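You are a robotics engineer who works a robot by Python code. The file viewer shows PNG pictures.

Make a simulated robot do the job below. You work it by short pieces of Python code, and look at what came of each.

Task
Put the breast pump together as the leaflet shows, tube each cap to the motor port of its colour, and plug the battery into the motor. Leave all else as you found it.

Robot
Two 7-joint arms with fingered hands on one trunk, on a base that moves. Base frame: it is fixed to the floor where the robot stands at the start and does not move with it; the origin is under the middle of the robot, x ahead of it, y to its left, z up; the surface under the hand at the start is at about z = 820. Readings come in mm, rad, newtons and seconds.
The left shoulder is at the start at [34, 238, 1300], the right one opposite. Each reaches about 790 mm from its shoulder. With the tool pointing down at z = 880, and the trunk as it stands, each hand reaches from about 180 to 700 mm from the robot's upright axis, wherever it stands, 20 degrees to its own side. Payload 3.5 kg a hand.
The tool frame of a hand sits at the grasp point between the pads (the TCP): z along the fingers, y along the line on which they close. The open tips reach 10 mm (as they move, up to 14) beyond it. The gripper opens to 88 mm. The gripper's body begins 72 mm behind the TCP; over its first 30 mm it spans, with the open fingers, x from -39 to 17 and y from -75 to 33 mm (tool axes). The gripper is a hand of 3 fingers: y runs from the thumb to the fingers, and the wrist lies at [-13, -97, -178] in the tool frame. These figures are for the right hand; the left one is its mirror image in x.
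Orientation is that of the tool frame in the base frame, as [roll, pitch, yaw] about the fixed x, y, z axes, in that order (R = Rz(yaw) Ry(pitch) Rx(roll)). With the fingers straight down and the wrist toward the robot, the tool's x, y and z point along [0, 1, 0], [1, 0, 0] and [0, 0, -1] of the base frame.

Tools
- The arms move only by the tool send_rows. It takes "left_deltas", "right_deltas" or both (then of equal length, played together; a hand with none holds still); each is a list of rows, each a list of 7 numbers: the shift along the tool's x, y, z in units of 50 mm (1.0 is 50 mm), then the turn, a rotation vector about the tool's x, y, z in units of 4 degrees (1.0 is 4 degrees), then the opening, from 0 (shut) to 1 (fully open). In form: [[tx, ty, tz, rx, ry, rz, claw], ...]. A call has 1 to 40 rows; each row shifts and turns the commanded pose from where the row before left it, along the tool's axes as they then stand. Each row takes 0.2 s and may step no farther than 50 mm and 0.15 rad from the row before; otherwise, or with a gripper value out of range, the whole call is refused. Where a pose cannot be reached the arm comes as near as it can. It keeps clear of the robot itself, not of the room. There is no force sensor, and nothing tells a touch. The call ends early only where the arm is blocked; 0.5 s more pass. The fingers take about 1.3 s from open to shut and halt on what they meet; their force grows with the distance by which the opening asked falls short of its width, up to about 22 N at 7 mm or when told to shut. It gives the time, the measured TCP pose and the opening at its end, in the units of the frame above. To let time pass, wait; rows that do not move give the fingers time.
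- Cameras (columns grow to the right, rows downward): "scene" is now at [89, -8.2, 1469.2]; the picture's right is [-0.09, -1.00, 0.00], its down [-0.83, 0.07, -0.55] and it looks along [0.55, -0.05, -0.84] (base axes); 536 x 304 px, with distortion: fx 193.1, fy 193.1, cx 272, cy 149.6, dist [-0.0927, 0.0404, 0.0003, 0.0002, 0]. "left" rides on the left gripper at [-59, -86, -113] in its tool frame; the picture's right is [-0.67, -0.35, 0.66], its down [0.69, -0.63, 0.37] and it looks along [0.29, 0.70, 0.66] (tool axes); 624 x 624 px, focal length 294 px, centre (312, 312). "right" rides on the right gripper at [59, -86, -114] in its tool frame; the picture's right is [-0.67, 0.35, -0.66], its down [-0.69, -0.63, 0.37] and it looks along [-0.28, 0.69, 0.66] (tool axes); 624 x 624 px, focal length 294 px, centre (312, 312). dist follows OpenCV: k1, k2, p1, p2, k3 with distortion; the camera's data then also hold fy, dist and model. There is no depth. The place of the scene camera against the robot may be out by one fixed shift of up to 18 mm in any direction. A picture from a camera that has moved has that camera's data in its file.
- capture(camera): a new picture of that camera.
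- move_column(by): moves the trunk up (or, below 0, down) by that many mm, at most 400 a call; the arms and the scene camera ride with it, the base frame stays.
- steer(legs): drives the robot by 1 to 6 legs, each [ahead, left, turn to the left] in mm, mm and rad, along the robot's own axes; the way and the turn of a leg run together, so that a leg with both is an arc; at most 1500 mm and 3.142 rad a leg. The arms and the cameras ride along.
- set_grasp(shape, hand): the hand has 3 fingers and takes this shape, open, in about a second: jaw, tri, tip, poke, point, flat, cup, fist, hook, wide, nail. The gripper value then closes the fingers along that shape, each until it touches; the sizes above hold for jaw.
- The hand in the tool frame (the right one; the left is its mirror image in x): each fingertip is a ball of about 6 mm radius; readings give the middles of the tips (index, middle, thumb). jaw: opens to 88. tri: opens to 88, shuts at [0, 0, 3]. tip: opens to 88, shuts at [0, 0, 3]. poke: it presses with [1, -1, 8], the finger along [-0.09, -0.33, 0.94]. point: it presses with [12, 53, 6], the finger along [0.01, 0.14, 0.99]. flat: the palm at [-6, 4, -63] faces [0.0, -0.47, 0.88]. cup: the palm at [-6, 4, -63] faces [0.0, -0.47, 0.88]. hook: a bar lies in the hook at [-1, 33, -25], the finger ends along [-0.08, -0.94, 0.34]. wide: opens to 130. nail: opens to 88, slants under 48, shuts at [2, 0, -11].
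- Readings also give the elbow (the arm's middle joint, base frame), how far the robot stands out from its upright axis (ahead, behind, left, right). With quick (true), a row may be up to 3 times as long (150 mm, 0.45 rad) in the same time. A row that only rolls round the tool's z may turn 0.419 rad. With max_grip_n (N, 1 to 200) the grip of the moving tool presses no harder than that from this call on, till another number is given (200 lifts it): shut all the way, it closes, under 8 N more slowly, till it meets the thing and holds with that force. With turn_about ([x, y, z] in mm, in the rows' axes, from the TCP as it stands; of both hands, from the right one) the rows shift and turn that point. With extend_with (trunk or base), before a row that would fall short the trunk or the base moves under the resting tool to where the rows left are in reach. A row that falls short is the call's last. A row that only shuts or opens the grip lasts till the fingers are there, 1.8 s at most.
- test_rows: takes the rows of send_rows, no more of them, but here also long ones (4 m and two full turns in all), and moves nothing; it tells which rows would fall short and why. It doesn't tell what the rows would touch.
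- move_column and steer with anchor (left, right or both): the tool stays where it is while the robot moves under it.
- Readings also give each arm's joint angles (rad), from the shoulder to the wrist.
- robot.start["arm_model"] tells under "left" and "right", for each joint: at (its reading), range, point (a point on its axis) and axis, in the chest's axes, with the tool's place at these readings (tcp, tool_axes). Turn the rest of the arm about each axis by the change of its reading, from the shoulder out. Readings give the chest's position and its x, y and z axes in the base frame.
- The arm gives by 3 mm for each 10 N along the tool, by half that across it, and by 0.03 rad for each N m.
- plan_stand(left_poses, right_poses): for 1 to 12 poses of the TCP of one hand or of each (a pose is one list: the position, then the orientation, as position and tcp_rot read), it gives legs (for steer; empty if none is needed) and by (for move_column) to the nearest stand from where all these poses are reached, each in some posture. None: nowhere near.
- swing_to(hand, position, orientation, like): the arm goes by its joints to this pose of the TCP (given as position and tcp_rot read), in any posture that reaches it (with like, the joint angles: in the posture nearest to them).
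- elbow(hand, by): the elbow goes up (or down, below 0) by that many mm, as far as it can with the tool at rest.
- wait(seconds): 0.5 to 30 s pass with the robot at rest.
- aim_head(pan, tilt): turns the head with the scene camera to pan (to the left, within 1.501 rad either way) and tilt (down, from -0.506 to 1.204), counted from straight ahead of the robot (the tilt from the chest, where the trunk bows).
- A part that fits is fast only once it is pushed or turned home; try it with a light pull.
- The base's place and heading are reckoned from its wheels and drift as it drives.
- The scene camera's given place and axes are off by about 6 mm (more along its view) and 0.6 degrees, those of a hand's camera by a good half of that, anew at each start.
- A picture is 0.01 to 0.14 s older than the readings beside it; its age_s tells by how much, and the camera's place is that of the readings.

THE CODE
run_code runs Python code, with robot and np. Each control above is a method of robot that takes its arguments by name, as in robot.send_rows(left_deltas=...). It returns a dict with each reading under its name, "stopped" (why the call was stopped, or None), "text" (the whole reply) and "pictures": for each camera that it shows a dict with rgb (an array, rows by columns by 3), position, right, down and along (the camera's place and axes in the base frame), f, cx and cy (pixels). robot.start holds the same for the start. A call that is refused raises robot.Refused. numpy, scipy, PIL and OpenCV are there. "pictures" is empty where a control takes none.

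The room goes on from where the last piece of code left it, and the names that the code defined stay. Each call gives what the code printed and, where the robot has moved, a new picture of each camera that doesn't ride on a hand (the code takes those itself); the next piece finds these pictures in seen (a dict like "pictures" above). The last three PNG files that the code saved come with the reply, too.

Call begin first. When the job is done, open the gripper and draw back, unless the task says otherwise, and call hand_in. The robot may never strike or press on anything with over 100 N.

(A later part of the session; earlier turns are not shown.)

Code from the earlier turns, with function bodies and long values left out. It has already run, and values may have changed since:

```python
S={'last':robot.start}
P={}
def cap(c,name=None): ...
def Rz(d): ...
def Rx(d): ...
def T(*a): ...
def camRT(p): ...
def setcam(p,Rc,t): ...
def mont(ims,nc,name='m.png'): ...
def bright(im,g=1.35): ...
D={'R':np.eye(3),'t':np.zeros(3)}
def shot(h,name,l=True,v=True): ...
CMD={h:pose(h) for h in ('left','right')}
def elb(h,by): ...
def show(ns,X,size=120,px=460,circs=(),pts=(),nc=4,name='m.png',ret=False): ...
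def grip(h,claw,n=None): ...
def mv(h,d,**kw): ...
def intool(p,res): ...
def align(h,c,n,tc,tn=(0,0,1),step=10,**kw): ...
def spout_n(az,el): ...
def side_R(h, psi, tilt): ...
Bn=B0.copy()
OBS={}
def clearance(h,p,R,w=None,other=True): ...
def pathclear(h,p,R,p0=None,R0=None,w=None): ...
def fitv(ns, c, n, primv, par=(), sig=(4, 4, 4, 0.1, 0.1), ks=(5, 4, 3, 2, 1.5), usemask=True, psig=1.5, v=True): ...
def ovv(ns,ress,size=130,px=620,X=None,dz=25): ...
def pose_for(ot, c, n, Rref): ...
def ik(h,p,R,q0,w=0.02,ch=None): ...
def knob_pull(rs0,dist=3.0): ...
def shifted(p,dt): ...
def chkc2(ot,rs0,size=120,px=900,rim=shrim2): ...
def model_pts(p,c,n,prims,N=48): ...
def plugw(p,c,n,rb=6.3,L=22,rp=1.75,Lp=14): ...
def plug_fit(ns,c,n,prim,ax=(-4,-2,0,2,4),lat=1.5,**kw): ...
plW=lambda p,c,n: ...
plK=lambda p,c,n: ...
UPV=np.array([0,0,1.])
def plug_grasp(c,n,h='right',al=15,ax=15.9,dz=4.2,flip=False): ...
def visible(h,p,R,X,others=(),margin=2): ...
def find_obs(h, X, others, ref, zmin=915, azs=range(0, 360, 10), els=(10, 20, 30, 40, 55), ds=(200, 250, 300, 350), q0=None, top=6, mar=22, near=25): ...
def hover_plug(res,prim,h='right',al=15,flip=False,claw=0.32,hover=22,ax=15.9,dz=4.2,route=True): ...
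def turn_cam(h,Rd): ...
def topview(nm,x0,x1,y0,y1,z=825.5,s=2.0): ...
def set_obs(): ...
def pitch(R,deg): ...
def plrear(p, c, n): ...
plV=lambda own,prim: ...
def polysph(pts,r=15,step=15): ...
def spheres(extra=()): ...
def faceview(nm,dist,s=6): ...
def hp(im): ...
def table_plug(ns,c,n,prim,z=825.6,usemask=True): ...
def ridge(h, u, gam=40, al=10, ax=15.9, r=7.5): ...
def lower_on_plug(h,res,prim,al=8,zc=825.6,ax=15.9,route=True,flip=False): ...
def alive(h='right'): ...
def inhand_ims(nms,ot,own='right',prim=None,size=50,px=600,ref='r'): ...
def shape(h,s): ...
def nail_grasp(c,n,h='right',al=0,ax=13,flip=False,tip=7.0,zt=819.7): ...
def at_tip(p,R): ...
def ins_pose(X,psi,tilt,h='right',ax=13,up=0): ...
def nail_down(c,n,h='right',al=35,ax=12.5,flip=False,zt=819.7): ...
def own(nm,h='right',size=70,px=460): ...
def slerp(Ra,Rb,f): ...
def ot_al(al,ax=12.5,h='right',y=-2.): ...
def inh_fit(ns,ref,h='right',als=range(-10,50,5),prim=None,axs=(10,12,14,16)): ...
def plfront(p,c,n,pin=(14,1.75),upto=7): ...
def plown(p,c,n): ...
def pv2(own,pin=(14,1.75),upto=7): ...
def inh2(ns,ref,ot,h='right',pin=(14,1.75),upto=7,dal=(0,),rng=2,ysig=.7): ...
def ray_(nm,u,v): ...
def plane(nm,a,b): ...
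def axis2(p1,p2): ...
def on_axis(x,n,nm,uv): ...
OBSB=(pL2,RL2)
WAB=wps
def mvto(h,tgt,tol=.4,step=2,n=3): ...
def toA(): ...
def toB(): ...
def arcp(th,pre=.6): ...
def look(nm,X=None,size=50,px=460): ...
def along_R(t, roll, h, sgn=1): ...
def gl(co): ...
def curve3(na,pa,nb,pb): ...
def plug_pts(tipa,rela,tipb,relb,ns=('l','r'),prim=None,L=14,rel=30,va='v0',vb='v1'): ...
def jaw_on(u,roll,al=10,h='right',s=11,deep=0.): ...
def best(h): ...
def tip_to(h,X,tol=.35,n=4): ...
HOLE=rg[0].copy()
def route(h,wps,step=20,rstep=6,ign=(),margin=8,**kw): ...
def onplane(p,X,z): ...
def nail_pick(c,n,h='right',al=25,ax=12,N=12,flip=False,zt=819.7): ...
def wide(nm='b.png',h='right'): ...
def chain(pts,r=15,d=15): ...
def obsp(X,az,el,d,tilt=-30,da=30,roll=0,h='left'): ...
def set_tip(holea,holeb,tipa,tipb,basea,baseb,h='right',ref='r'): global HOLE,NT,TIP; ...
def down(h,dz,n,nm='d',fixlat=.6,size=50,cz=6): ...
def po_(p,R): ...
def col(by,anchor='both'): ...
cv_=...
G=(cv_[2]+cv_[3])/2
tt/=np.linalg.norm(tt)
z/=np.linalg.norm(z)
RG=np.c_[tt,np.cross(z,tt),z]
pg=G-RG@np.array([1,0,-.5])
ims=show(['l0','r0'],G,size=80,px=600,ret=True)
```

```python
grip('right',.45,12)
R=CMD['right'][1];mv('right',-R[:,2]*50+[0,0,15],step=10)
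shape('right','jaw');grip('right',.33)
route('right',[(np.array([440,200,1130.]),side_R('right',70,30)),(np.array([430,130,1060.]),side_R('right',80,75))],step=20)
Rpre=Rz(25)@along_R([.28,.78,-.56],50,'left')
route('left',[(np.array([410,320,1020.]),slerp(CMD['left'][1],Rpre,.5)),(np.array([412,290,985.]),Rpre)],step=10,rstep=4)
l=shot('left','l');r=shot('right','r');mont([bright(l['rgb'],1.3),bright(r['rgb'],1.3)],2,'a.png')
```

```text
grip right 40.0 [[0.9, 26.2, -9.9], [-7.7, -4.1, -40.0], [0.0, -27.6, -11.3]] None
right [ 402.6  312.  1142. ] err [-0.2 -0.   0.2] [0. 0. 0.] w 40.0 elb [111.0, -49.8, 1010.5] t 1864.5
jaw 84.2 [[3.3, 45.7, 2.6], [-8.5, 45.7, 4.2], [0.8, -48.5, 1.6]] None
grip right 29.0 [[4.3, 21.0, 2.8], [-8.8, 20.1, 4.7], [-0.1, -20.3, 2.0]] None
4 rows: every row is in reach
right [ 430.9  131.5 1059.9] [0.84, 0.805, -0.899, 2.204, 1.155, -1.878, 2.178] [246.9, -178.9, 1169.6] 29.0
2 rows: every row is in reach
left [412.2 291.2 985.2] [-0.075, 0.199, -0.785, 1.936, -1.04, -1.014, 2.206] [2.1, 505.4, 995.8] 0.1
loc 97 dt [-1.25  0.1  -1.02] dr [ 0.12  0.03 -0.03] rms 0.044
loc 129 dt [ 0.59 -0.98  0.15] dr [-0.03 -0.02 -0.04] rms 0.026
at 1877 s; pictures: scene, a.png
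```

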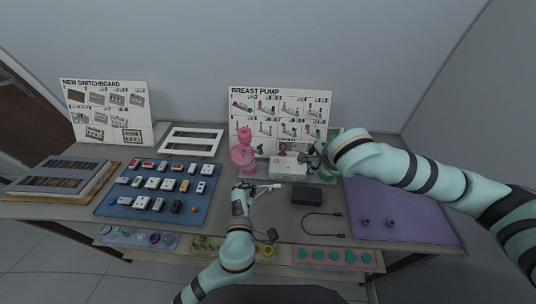

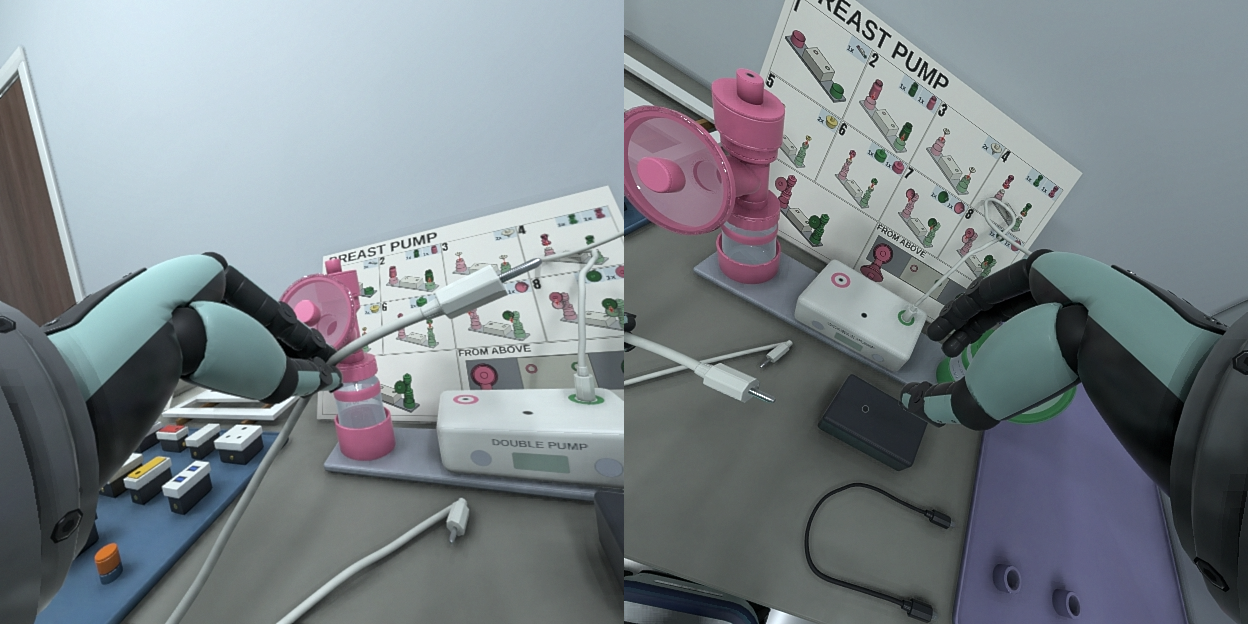

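```python
u=plug_pts((541,260),(422,311),(151,402),(71,369),va='l',vb='r')
ims=ovv(['l','r'],u,size=70,px=460,dz=8)
for roll in (-15,0,15):
    p,R=jaw_on(u,roll,al=12,s=12.5,deep=.5);c=clearance('right',p,R,30);k=min(c,key=c.get);q,e=ik('right',p,R,S['last']['right_joint angles']);print(roll,k,round(c[k]),round(c['other']),round(e,2),np.round(q,1))
p,R=jaw_on(u,0,al=12,s=12.5,deep=.5)
route('right',[(p-R[:,2]*40,R)],step=12,rstep=5)
l=shot('left','l');r=shot('right','r')
u=fitv(['l','r'],u[0],u[1],plW,sig=(1.5,1.5,1.5,.06,.06),ks=(3,2,1.5))
mont(ims+ovv(['l','r'],u,size=70,px=460,dz=8),4)
```

```text
(array([ 396.94,  192.66, 1017.01]), array([1., 1.])) (array([ 401.19,  234.72, 1004.88]), array([0.08, 0.08])) 43.98433665226372
fitv c [ 399.1  205.8 1012.8] n [ 0.12  0.95 -0.27] par [] med 0.28 120
-15 other 22 22 0.0 [ 1.4  0.2 -1.4  1.5  1.9 -2.4  2.4]
0 other 13 13 0.0 [ 1.4  0.2 -1.6  1.7  1.8 -2.5  2.6]
15 other -9 -9 0.0 [ 0.7  0.  -1.   1.7  0.8 -2.8  2.1]
2 rows: every row is in reach
right [ 401.4  241.1 1045.6] [1.599, 0.206, -1.59, 1.642, 1.904, -2.37, 2.602] [333.9, 51.2, 1299.2] 29.0
loc 92 dt [-1.07  0.34  0.63] dr [ 0.07 -0.04  0.05] rms 0.049
loc 91 dt [-0.8  -0.75 -0.02] dr [-0.12 -0.02 -0.05] rms 0.035
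fitv c [ 397.2  206.5 1012.4] n [ 0.12  0.96 -0.24] par [] med 0.37 74
at 1883 s; pictures: scene, m.png
```

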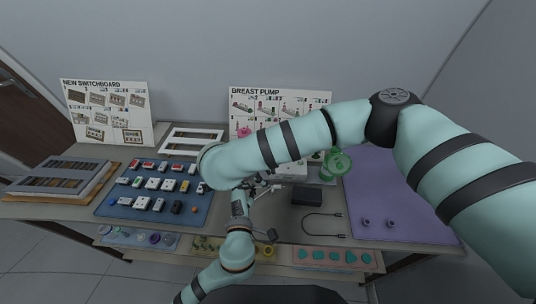

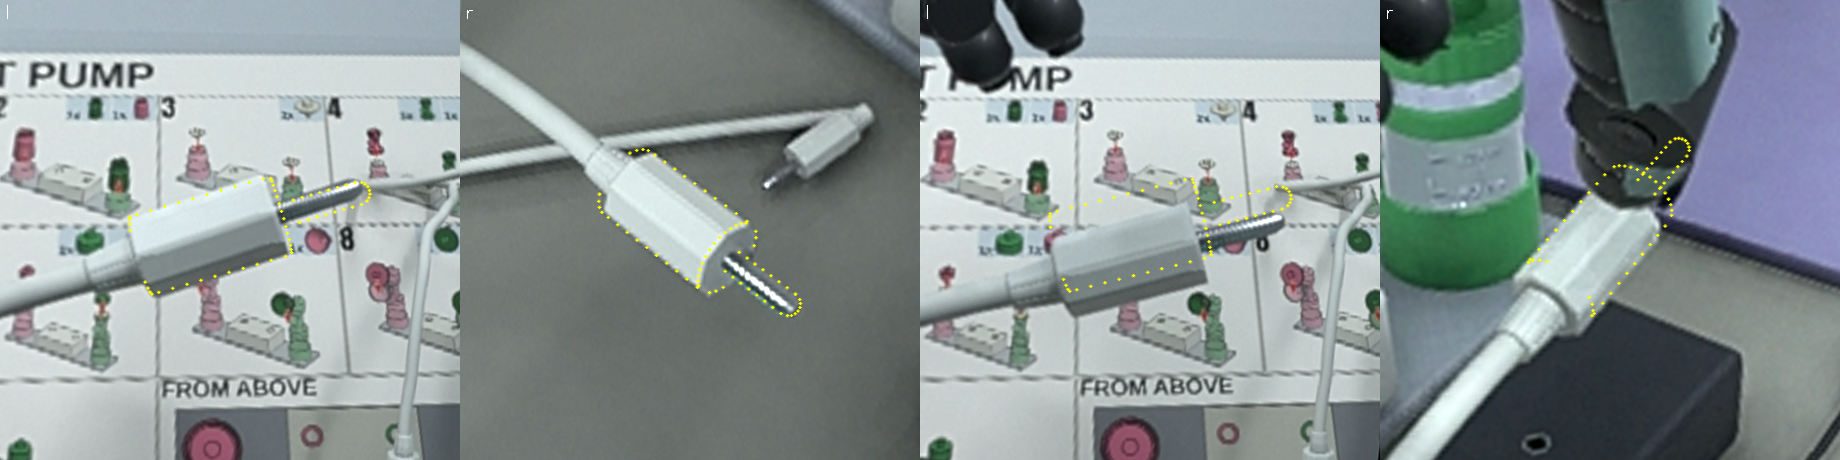

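```python
route('right',[(np.array([405,205,1050.]),side_R('right',83,88))],step=12,rstep=5)
elb('right',-100)
pl,Rl=CMD['left'];route('left',[(pl+[5,0,10],Rx(20)@Rl)],step=8,rstep=3)
robot.wait(seconds=3)
l=shot('left','l');r=shot('right','r');show(['l','r'],[404,210,995],size=100,px=700,nc=2)
```

```text
1 rows: every row is in reach
right [ 405.1  207.4 1049.4] [1.318, 0.6, -1.374, 2.079, 1.389, -2.032, 2.546] [323.0, -85.4, 1253.4] 29.0
elbow [288.3, -79.2, 1155.8] None
1 rows: every row is in reach
left [416.3 292.2 995.9] [-0.012, 0.213, -0.827, 1.958, -0.977, -1.115, 1.861] [21.1, 512.8, 993.8] 0.1
loc 101 dt [-0.84 -0.27  0.1 ] dr [ 0.1  -0.01  0.  ] rms 0.035
loc 109 dt [-1.16  0.15 -0.11] dr [-0.05  0.04 -0.01] rms 0.028
at 1891 s; pictures: scene, m.png
```

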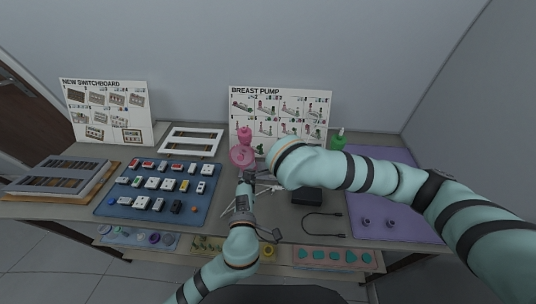

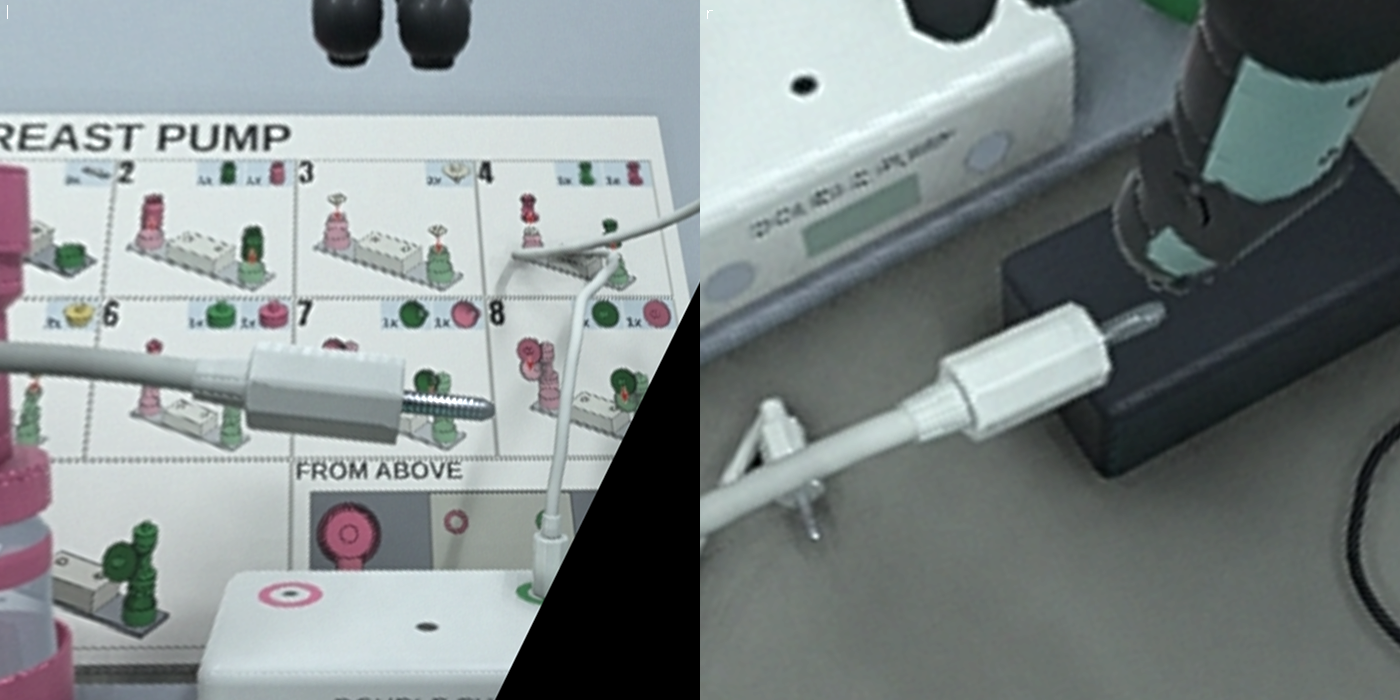

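```python
u=plug_pts((494,408),(194,376),(466,310),(211,422));ims=ovv(['l','r'],u,size=70,px=460,dz=8)
p,R=jaw_on(u,0,al=12,s=13,deep=.5)
route('right',[(p-R[:,2]*22,R)],step=8,rstep=4)
l=shot('left','l');r=shot('right','r');u=plug_fit(['l','r'],u[0],u[1],pv2('right',upto=20),ax=(-1,1),usemask=False)
p,R=jaw_on(u,0,al=12,s=13,deep=.5)
route('right',[(p,R)],step=5,rstep=4)
for i in range(2):
    t,_=best('right');mv('right',p-t,step=1.5,q=True)
l=shot('left','l');r=shot('right','r');print(intool(r,u))
mont(ims+ovv(['l','r'],(u[0],u[1],lambda p:plW(p,u[0],u[1])),size=70,px=460,dz=8),4)
```

```text
(array([402.79, 188.79, 986.51]), array([0.34, 0.34])) (array([408.31, 231.9 , 991.  ]), array([0.5, 0.5])) 43.69587678382219
fitv c [405.  202.6 987.5] n [0.1  0.99 0.12] par [] med 0.28 133
1 rows: every row is in reach
right [ 409.   221.1 1014.2] [0.993, 0.374, -1.136, 1.925, 1.293, -2.381, 2.384] [292.9, -47.7, 1145.6] 29.0
loc 84 dt [-0.7  -0.22  0.03] dr [ 0.09 -0.02  0.  ] rms 0.043
loc 93 dt [-0.05 -0.31  0.18] dr [-0.11 -0.06 -0.07] rms 0.027
best c [405.9 202.7 987.3] n [0.09 0.99 0.11] scores [0.59 0.59 0.48 0.53 0.59]
1 rows: every row is in reach
right [408.2 218.8 990.1] [0.963, 0.377, -1.175, 1.895, 1.199, -2.293, 2.321] [285.4, -51.3, 1139.8] 29.0
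loc 75 dt [-0.82 -0.23 -0.02] dr [ 0.09 -0.02 -0.  ] rms 0.042
loc 90 dt [-0.26  0.26  0.94] dr [ 0.01 -0.06  0.01] rms 0.027
(array([-15.45,   0.43,   5.03]), array([ 0.98,  0.  , -0.2 ]))
at 1895 s; pictures: scene, m.png
```

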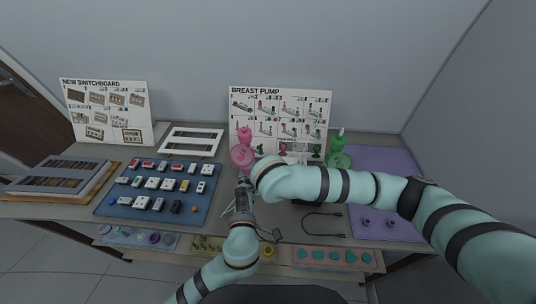

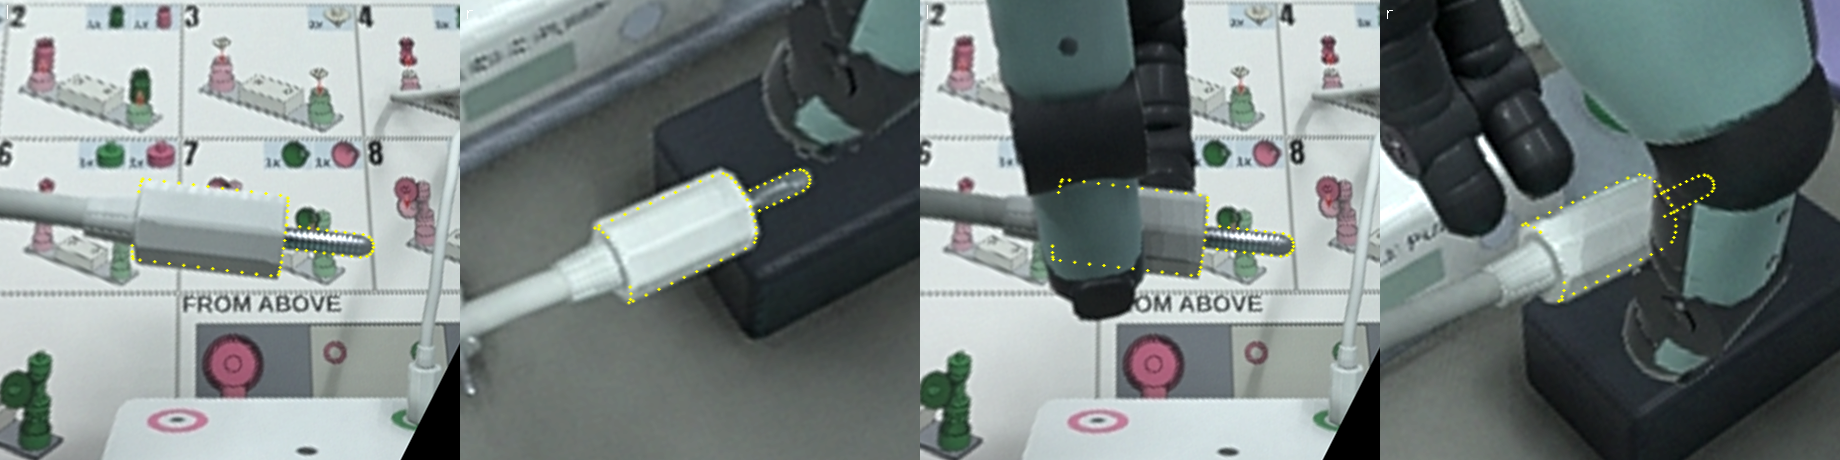

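```python
mv('right',-u[1]*1.5,step=1,q=True)
grip('right',0,10);grip('right',0,10)
l=shot('left','l');r=shot('right','j0')
u=fitv(['l','j0'],u[0],u[1],pv2('right'),sig=(1.5,1.5,1.5,.06,.06),ks=(3,2,1.5),usemask=False);ot=intool(r,u);print(ot)
mont(ovv(['l','j0'],u,size=70,px=700,dz=8),2)
```

```text
grip right 7.1 [[5.0, 7.3, 3.1], [-10.2, 6.6, 4.3], [0.3, -13.5, 1.7]] None
grip right 7.0 [[5.0, 7.3, 3.1], [-10.2, 6.6, 4.3], [0.3, -13.5, 1.7]] None
loc 76 dt [-0.79 -0.17  0.03] dr [ 0.1  -0.02 -0.  ] rms 0.042
loc 91 dt [-0.95 -0.18 -0.  ] dr [-0.03 -0.   -0.  ] rms 0.025
fitv c [404.4 202.8 987.6] n [0.12 0.98 0.13] par [] med 0.28 100
(array([-14.48,  -1.39,   4.89]), array([ 0.98,  0.03, -0.22]))
at 1898 s; pictures: scene, m.png
```

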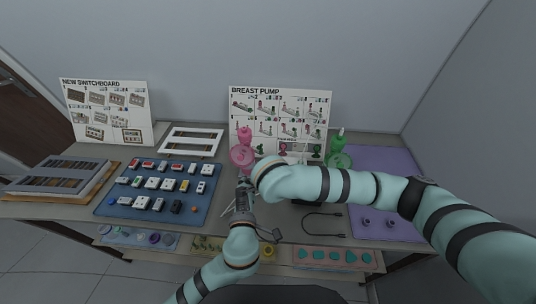

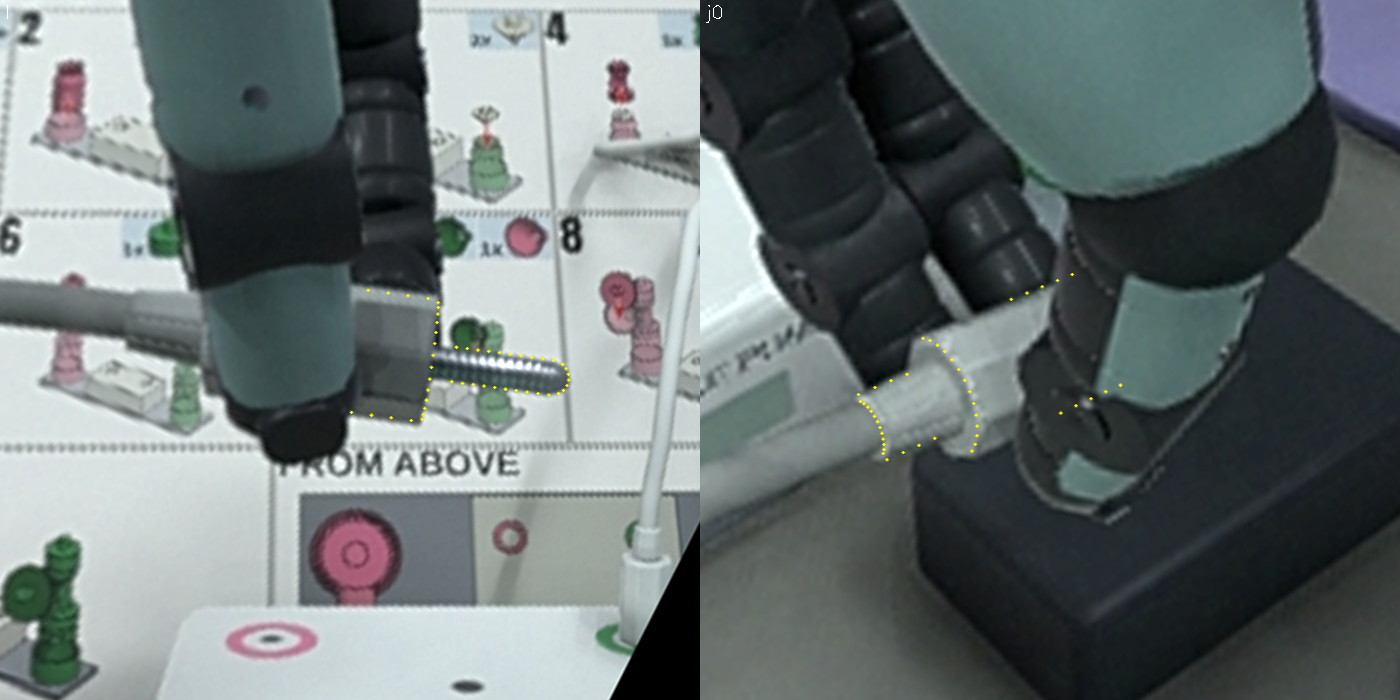

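```python
otJ=(np.array([-14.5,-2.5,4.9]),np.array([.976,0,-.218]))
grip('left',.4,12);Rl=CMD['left'][1]
route('left',[(CMD['left'][0]-Rl[:,2]*35+[0,10,0],Rl)],step=10)
route('left',[(np.array([420,400,1000.]),slerp(Rl,OBSB[1],.6)),(np.array([470,440,950.]),WAB[2][1])],step=25,claw=.15)
col(-90)
for psi in (25,35,45,55):
    p,R=pose_for(otJ,Bn[1],UPV,side_R('right',psi,13));c=clearance('right',p,R,12,False);q,e=ik('right',p,R,S['last']['right_joint angles']);print(psi,{k:round(v) for k,v in c.items()},round(e,2),np.round(q,1))
shot('right','j1',l=False);mont([own('j0'),own('j1')],2);wide()
```

```text
grip left 35.1 [[-5.0, 23.3, 3.0], [9.4, 24.2, 2.8], [-0.6, -24.1, 3.6]] None
!!CLEAR [ 389.  303. 1016.] {'other': -8}
Traceback (most recent call last):
  File "code323", line 3, in <module>
    route('left',[(CMD['left'][0]-Rl[:,2]*35+[0,10,0],Rl)],step=10)
    ~~~~~^^^^^^^^^^^^^^^^^^^^^^^^^^^^^^^^^^^^^^^^^^^^^^^^^^^^^^^^^^
  File "code277", line 5, in route
    if bad: print('!!CLEAR',np.round(w[0]),bad);raise RuntimeError('clearance')
                                                ^^^^^^^^^^^^^^^^^^^^^^^^^^^^^^^
RuntimeError: clearance
at 1900 s; pictures: scene
```

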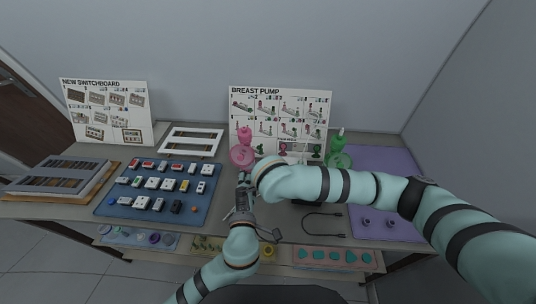

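```python
for d in ([-25,35,0],[-30,25,-5],[-20,45,5]): print(d,pathclear('left',CMD['left'][0]+d,Rl)['other'])
route('left',[(CMD['left'][0]+[-28,35,-3],Rl)],step=8,margin=0)
l=shot('left','l',l=False);mont([bright(l['rgb'],1.3)],1)
```

```text
[-25, 35, 0] 14
[-30, 25, -5] 13
[-20, 45, 5] 14
1 rows: every row is in reach
left [388.6 324.7 992.4] [-0.099, 0.33, -0.831, 2.065, -0.993, -1.108, 1.906] [-5.6, 546.8, 1004.0] 35.1
at 1902 s; pictures: scene, m.png
```

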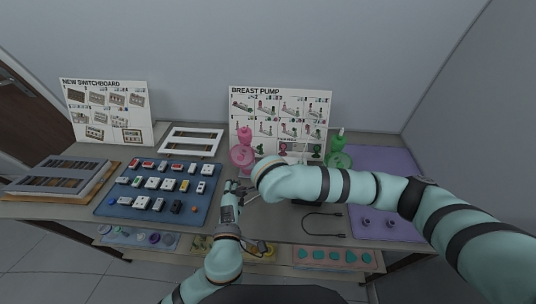

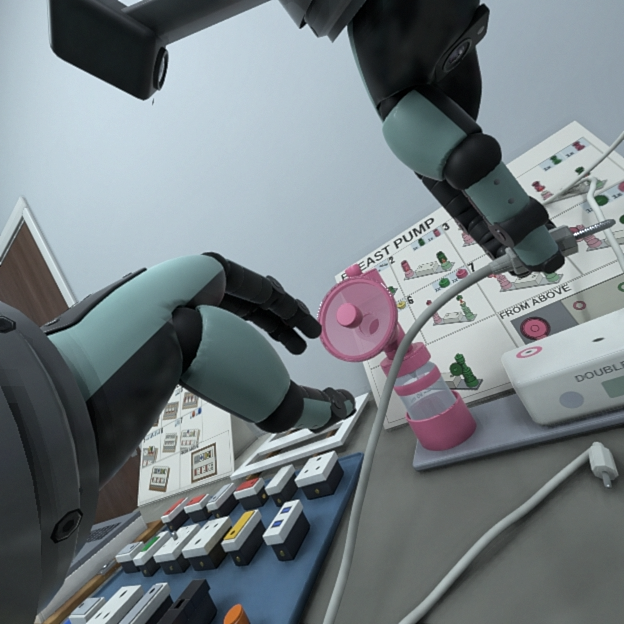

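```python
route('left',[(np.array([395,390,995.]),Rl),(np.array([440,440,975.]),slerp(Rl,OBSB[1],.6)),(np.array([500,460,950.]),WAB[2][1])],step=25,claw=.15,margin=5)
col(-90)
for psi in (25,35,45,55):
    p,R=pose_for(otJ,Bn[1],UPV,side_R('right',psi,13));c=clearance('right',p,R,12,False);q,e=ik('right',p,R,S['last']['right_joint angles']);print(psi,{k:round(v) for k,v in c.items()},round(e,2),np.round(q,1))
robot.aim_head(pan=0,tilt=0.9)
shot('right','j1',l=False);mont([own('j0'),own('j1')],2);wide()
```

```text
3 rows: every row is in reach
left [500.5 462.5 950.8] [0.265, 0.813, -0.675, 1.902, -0.016, -0.901, 1.424] [103.3, 672.2, 1087.7] 12.5
None [-3.0, 228.7, 1202.7] [-279.0, 176.0] [0.9963, 0.0085, -0.0859]
left [ 2.33  1.28 -0.1 ]
right [0.22 3.05 0.01]
elbows [130.9, 699.6, 1031.3] [337.8, -50.4, 1112.6] [0.36, 0.963, -0.562, 2.196, 0.307, -1.178, 1.419] [1.244, 0.452, -1.107, 2.075, 1.768, -2.672, 2.733]
25 {'g': 109, 'p': 34, 'motor': -2, 'blue': 182, 'batt': 34, 'tg': 25, 'table': 50, 'wall': 563, 'leaf': 72, 'back': 241} 0.0 [ 0.4 -0.2 -0.3  1.3 -1.1 -0.9  3. ]
35 {'g': 97, 'p': 55, 'motor': -1, 'blue': 216, 'batt': 21, 'tg': 15, 'table': 50, 'wall': 552, 'leaf': 70, 'back': 239} 0.0 [ 0.5  0.  -0.6  1.4 -0.8 -0.9  3. ]
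45 {'g': 83, 'p': 70, 'motor': 0, 'blue': 221, 'batt': 12, 'tg': 6, 'table': 50, 'wall': 518, 'leaf': 68, 'back': 237} 0.0 [ 0.5  0.2 -0.7  1.4 -0.6 -0.8  3. ]
55 {'g': 56, 'p': 71, 'motor': -1, 'blue': 222, 'batt': 11, 'tg': -8, 'table': 50, 'wall': 486, 'leaf': 67, 'back': 235} 0.0 [ 0.6  0.4 -0.8  1.4 -0.5 -0.6  3. ]
at 1909 s; pictures: scene, m.png, b.png
```

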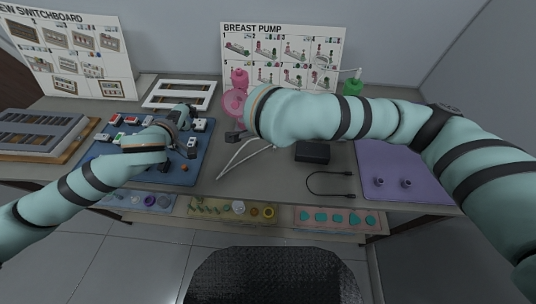

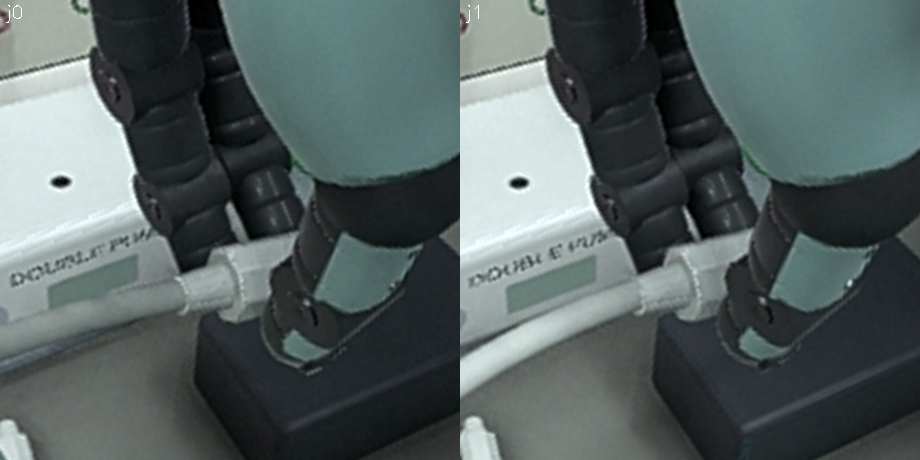

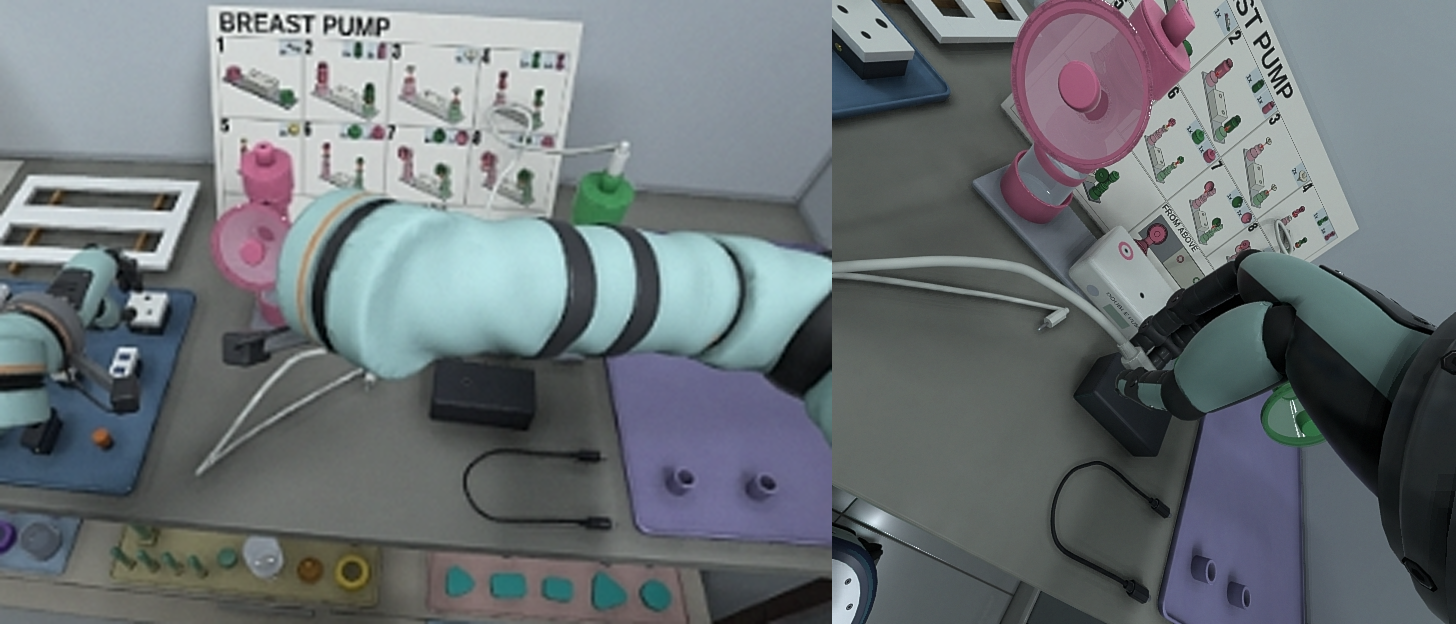

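```python
Ra=CMD['right'][1];Rf=pose_for(otJ,Bn[1],UPV,side_R('right',35,13))[1]
route('right',[(np.array([440,205,975.]),slerp(Ra,Rf,.3))],step=10,rstep=4);elb('right',-90)
ims=[own('j1')]
for i,w in enumerate([(np.array([480,200,965.]),slerp(Ra,Rf,.65)),(np.array([545,205,945.]),Rf),pose_for(otJ,Bn[1]+[0,0,24],UPV,Rf)]):
    route('right',[w],step=10,rstep=4,ign=('tg',));shot('right','j%d'%(i+2),l=False);ims.append(own('j%d'%(i+2)));print(S['last']['right_fingertips']);alive()
mont(ims,4);wide()
```

```text
1 rows: every row is in reach
right [440.8 203.4 974.6] [0.96, 0.539, -1.03, 2.182, 1.044, -2.262, 2.618] [294.8, -101.4, 1050.7] 7.2
elbow [230.8, -49.9, 964.1] None
2 rows: every row is in reach
right [480.8 199.7 964.8] [0.56, 0.412, -0.848, 2.115, 0.222, -1.744, 2.525] [203.2, -92.1, 959.8] 7.2
[[5.0, 7.3, 3.1], [-9.2, 6.5, 3.6], [0.4, -12.2, 2.2]]
2 rows: every row is in reach
right [545.8 205.7 944.7] [0.436, 0.19, -0.749, 1.73, -0.485, -1.246, 2.953] [168.0, -36.1, 925.4] 7.2
[[5.0, 7.3, 3.1], [-9.2, 6.5, 3.6], [0.4, -12.2, 2.2]]
1 rows: every row is in reach
right [601.4 209.  920.4] [0.553, 0.138, -0.702, 1.445, -0.564, -1.087, 3.021] [198.7, -18.7, 939.3] 6.8
[[5.0, 7.3, 3.1], [-9.2, 6.5, 3.6], [0.4, -12.2, 2.2]]
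at 1919 s; pictures: scene, m.png, b.png
```

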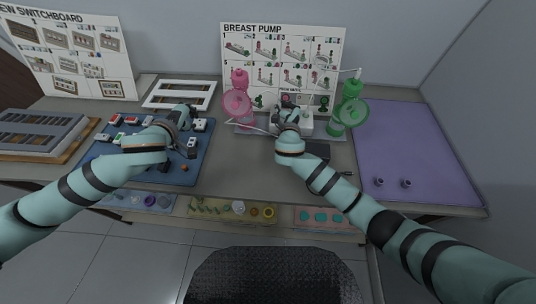

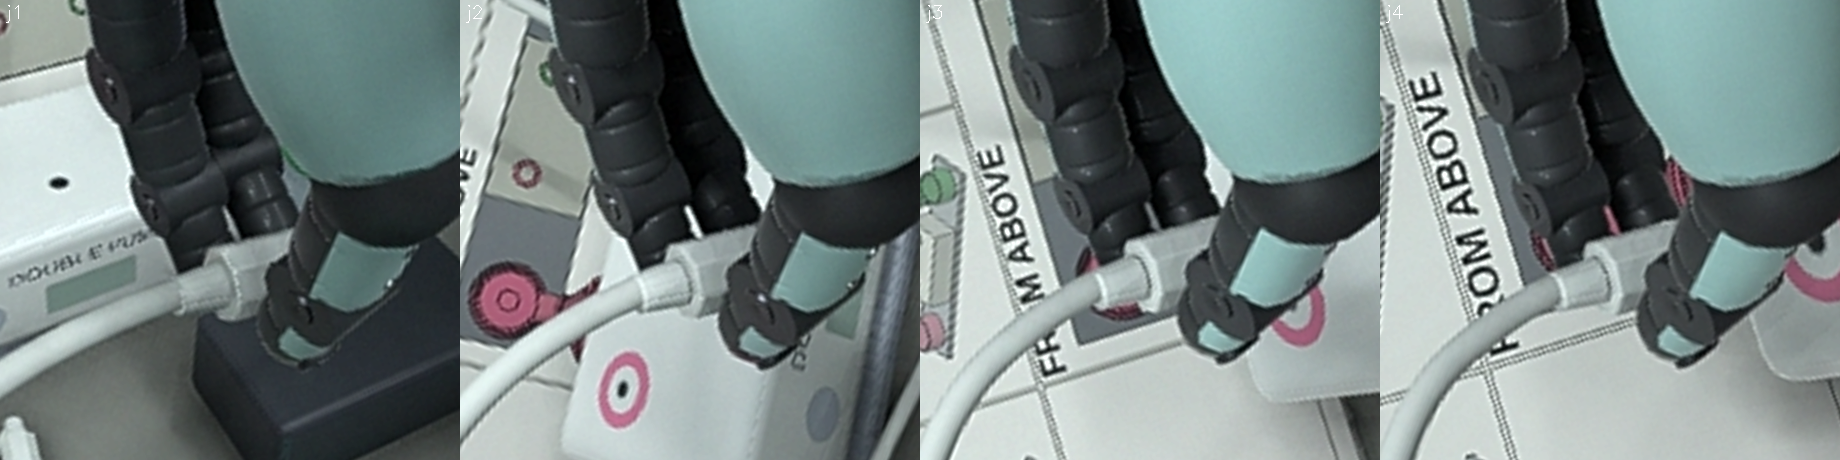

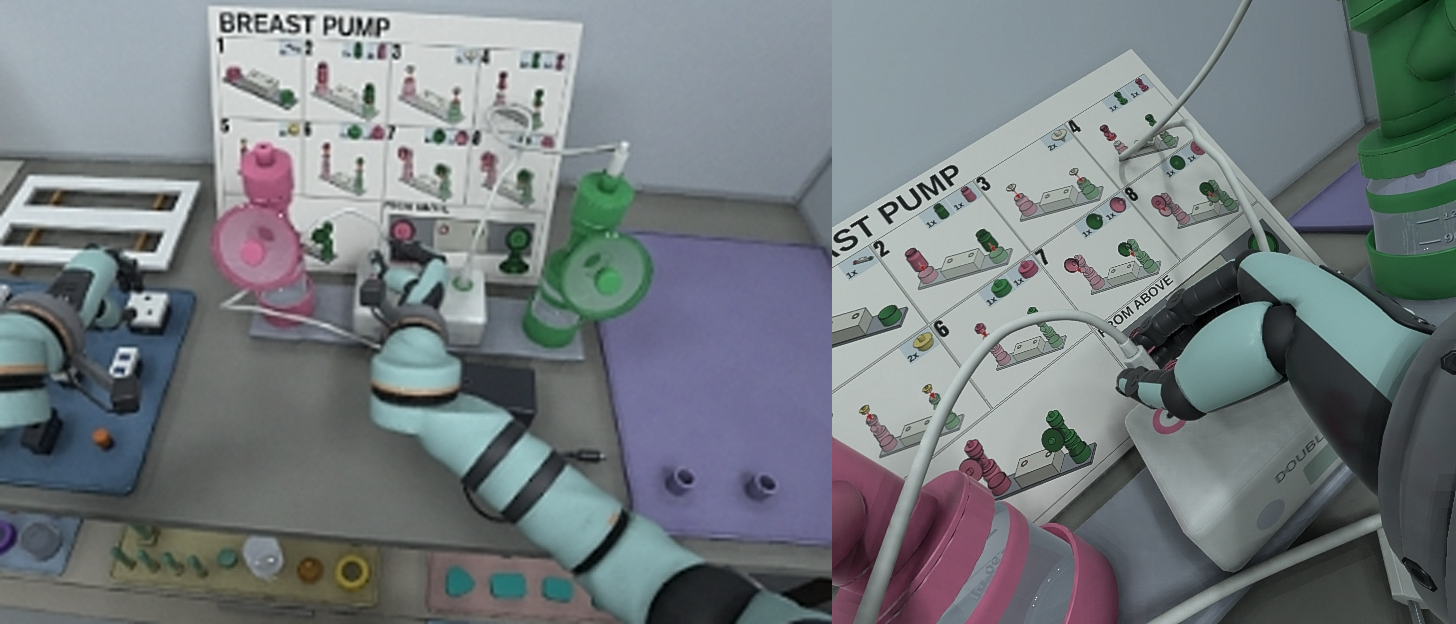

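```python
OBS['tp']=chain([(605,240,970),(580,290,950),(560,340,890),(555,395,850),(530,300,830)],10)
mv('right',[0,0,-4],step=2,q=True)
Xp=Bn[1]+[0,0,8];oth=[CMD['right'],pose_for(otJ,Bn[1],UPV,Rf)]
ra=find_obs('left',Xp,oth,spout_n(180,0),zmin=875,azs=range(105,126,5),els=(8,12,16),ds=(240,280,320),top=6,mar=15,near=14)
rb=find_obs('left',Xp,oth,spout_n(110,0),zmin=870,azs=range(145,171,5),els=(6,10,15),ds=(220,260,300),top=8,mar=15,near=14)
```

```text
1.63 (115, 16, 240, -30, 30, 0) [643. 397. 899.] gap 7 [ 0.7  0.7 -0.6  1.3  1.3 -0.5 -0.2] [ 241.  619. 1029.]
1.49 (125, 16, 240, -30, 30, 0) [611. 402. 899.] gap 15 [ 0.8  0.9 -0.9  1.6  0.4 -0.5  1. ] [ 233.  660. 1061.]
1.4 (115, 12, 280, -30, 30, 0) [625. 436. 891.] gap 6 [ 0.6  0.6 -0.4  1.3  1.4 -0.6 -0.4] [209. 619. 998.]
1.4 (115, 16, 280, -30, 30, 0) [627. 432. 910.] gap 7 [ 0.6  0.7 -0.4  1.4  1.4 -0.6 -0.3] [ 215.  631. 1013.]
1.28 (125, 16, 280, -30, 30, 0) [589. 433. 910.] gap 15 [ 0.7  1.  -0.9  1.7  0.4 -0.4  1.1] [ 210.  689. 1075.]
1.27 (125, 12, 280, -30, 30, 0) [586. 437. 891.] gap 16 [ 0.7  1.  -0.9  1.6  0.3 -0.4  1.1] [ 205.  687. 1067.]
1.29 (160, 15, 260, -30, 30, 0) [482. 381. 900.] gap 14 [ 0.3  0.5 -0.7  2.1 -0.  -1.6  1.6] [137. 587. 940.]
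1.25 (170, 15, 300, -30, 30, 0) [417. 364. 911.] gap 7 [ 0.2  0.3 -0.8  2.2 -0.2 -1.9  1.6] [ 87. 531. 909.]
1.2 (155, 15, 260, -30, 30, 0) [497. 390. 900.] gap 16 [ 0.4  0.6 -0.7  2.1  0.  -1.5  1.5] [146. 612. 957.]
1.19 (165, 15, 300, -30, 30, 0) [431. 380. 911.] gap 13 [ 0.2  0.4 -0.7  2.2 -0.1 -1.8  1.6] [ 97. 566. 921.]
1.15 (170, 6, 300, -70, 30, 30) [437. 323. 978.] gap 16 [ 0.4  0.5 -1.1  2.1 -0.7 -1.6  1.5] [157. 590. 950.]
1.12 (160, 15, 300, -30, 30, 0) [446. 394. 911.] gap 14 [ 0.2  0.5 -0.7  2.2 -0.  -1.6  1.6] [107. 600. 937.]
1.11 (170, 15, 300, -70, -10, -30) [461. 310. 969.] gap 7 [ 0.3  0.5 -1.   2.  -0.9 -1.3  2.4] [127. 599. 942.]
1.11 (150, 15, 260, -30, 30, 0) [513. 399. 900.] gap 16 [ 0.4  0.7 -0.7  2.   0.1 -1.3  1.5] [155. 633. 974.]
at 1920 s; pictures: scene
```

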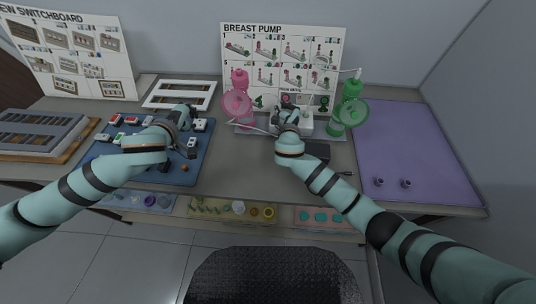

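```python
Bp=obsp(Xp,160,15,270);Ap=obsp(Xp,118,16,285)
route('left',[(np.array([470,420,930.]),slerp(CMD['left'][1],Bp[1],.7)),Bp],step=20)
l=shot('left','lb');mont([bright(l['rgb'],1.3)]+show(['lb'],Xp+[0,0,4],size=44,px=624,ret=True),2)
```

```text
2 rows: every row is in reach
left [471.  383.5 902.8] [0.318, 0.508, -0.717, 2.131, -0.003, -1.625, 1.585] [127.9, 591.2, 939.4] 12.5
loc 40 dt [-0.44  0.4   0.7 ] dr [ 0.07 -0.04  0.  ] rms 0.033
at 1922 s; pictures: scene, m.png
```

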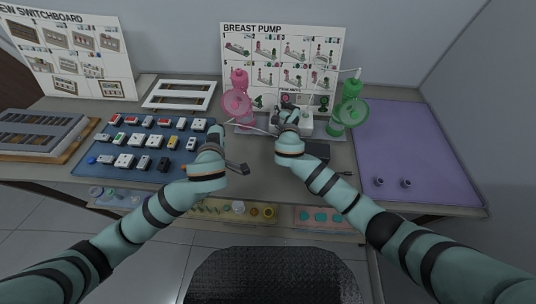

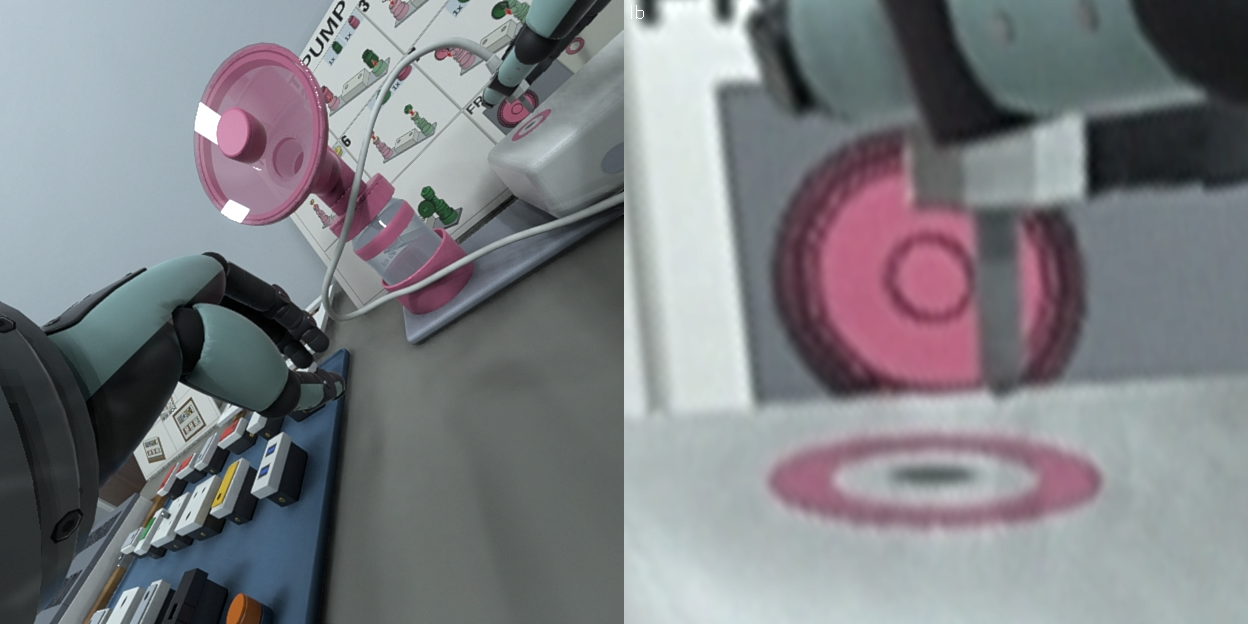

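```python
sc_=cap('scene');P['s']=setcam(sc_,D['R']@camRT(sc_)[0],D['R']@camRT(sc_)[1]+D['t']);print(T('lb',330,314,'s',224,123))
mv('right',[1.2,4,0],step=2,q=True);shot('left','lb')
WP=[(np.array([470,440,915.]),slerp(Bp[1],Ap[1],.3)),(np.array([550,460,920.]),Ap[1]),Ap]
route('left',WP,step=20);shot('left','la');r=shot('right','r')
show(['la','lb'],Xp+[0,0,4],size=44,px=800,nc=2)
```

```text
(array([-1273.17,  -349.41,  1556.79]), array([130.47, 130.47]))
loc 40 dt [-0.8   0.08 -0.68] dr [0.02 0.   0.02] rms 0.029
3 rows: every row is in reach
left [611.8 436.6 911.8] [0.939, 1.052, -1.171, 1.525, 0.415, -0.141, 1.005] [237.6, 684.1, 1121.0] 12.5
loc 68 dt [-0.19  0.05  0.25] dr [ 0.04 -0.05  0.05] rms 0.033
loc 112 dt [ 0.46 -0.63  0.09] dr [0.07 0.09 0.01] rms 0.029
at 1928 s; pictures: scene, m.png
```

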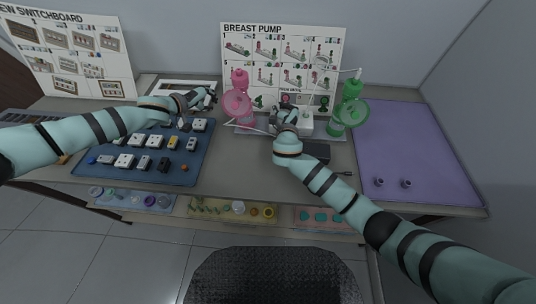

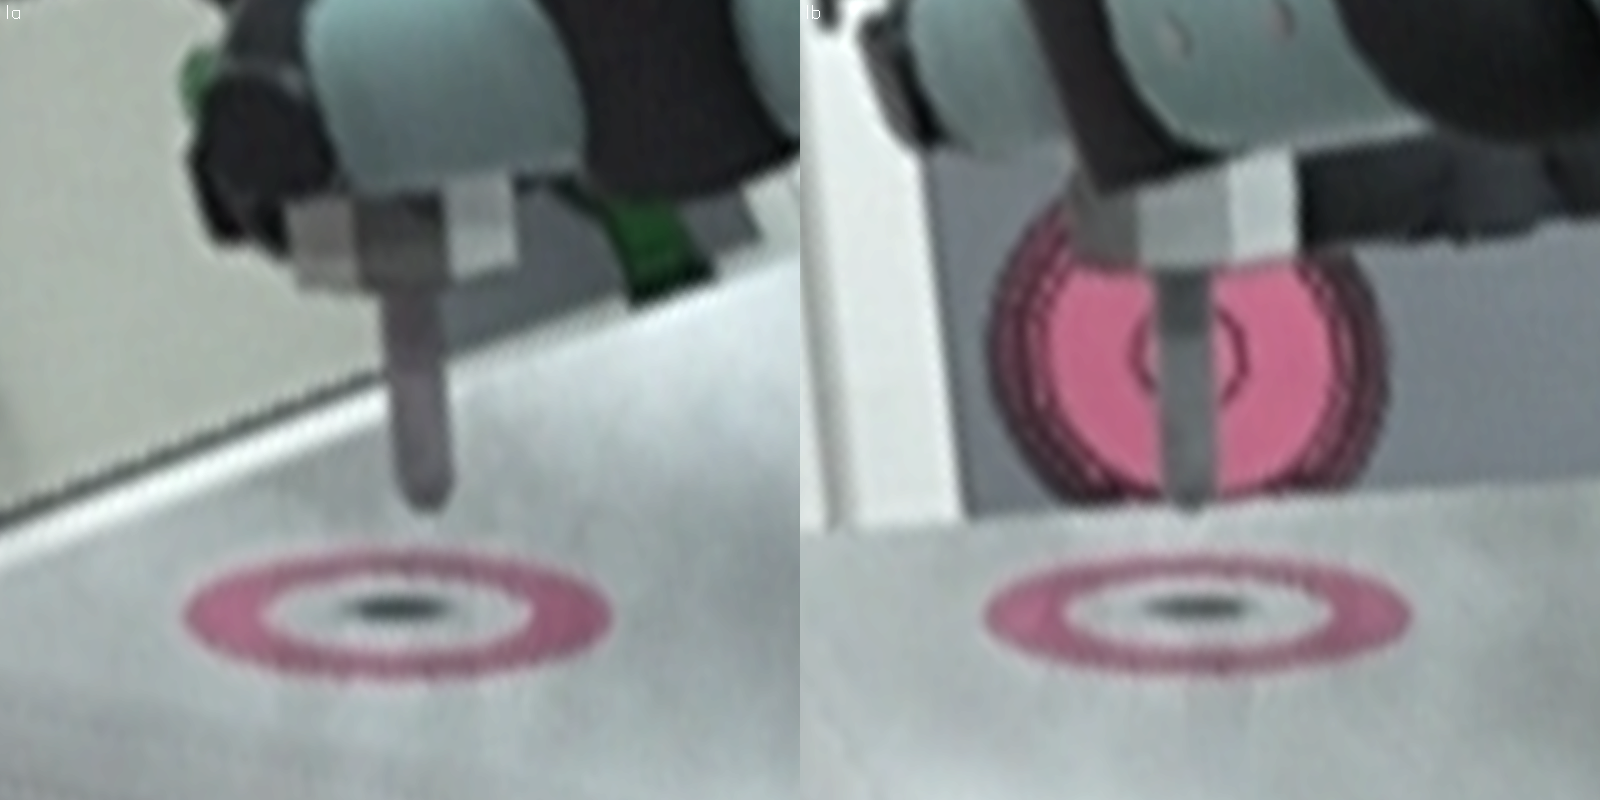

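```python
tp,n=set_tip((398,612),(398,612),(425,483),(390,482),(412,280),(384,265));HOLE[2]=881.3
align('right',tp,n,HOLE+[0,0,6],step=2)
tip_to('right',HOLE+[0,0,3.2])
mont(look('a1',HOLE+[0,0,8],44,700),1);print(S['last']['right_joint angles'])
```

```text
hole (array([600.01, 214.33, 881.17]), array([0.02, 0.02])) tip (array([597.61, 215.62, 889.29]), array([0.06, 0.06])) base (array([598.38, 215.73, 900.95]), array([0.36, 0.36])) n [0.07 0.01 1.  ] tip-hole [-2.4   1.29  8.11]
TIP [-27.03  -2.31   2.53] NT [ 0.99  0.03 -0.16]
right [603.3 214.9 914. ] err [ 1.4  1.2 -0.8] [-0.2 -0.2 -0.1] w 6.7 elb [174.9, 11.1, 928.2] t 1928.6
tip err [-0.03  0.05 -0.25] n [0. 0. 1.]
[0.471, 0.01, -0.56, 1.361, -0.874, -0.881, 3.009]
at 1929 s; pictures: scene, m.png
```

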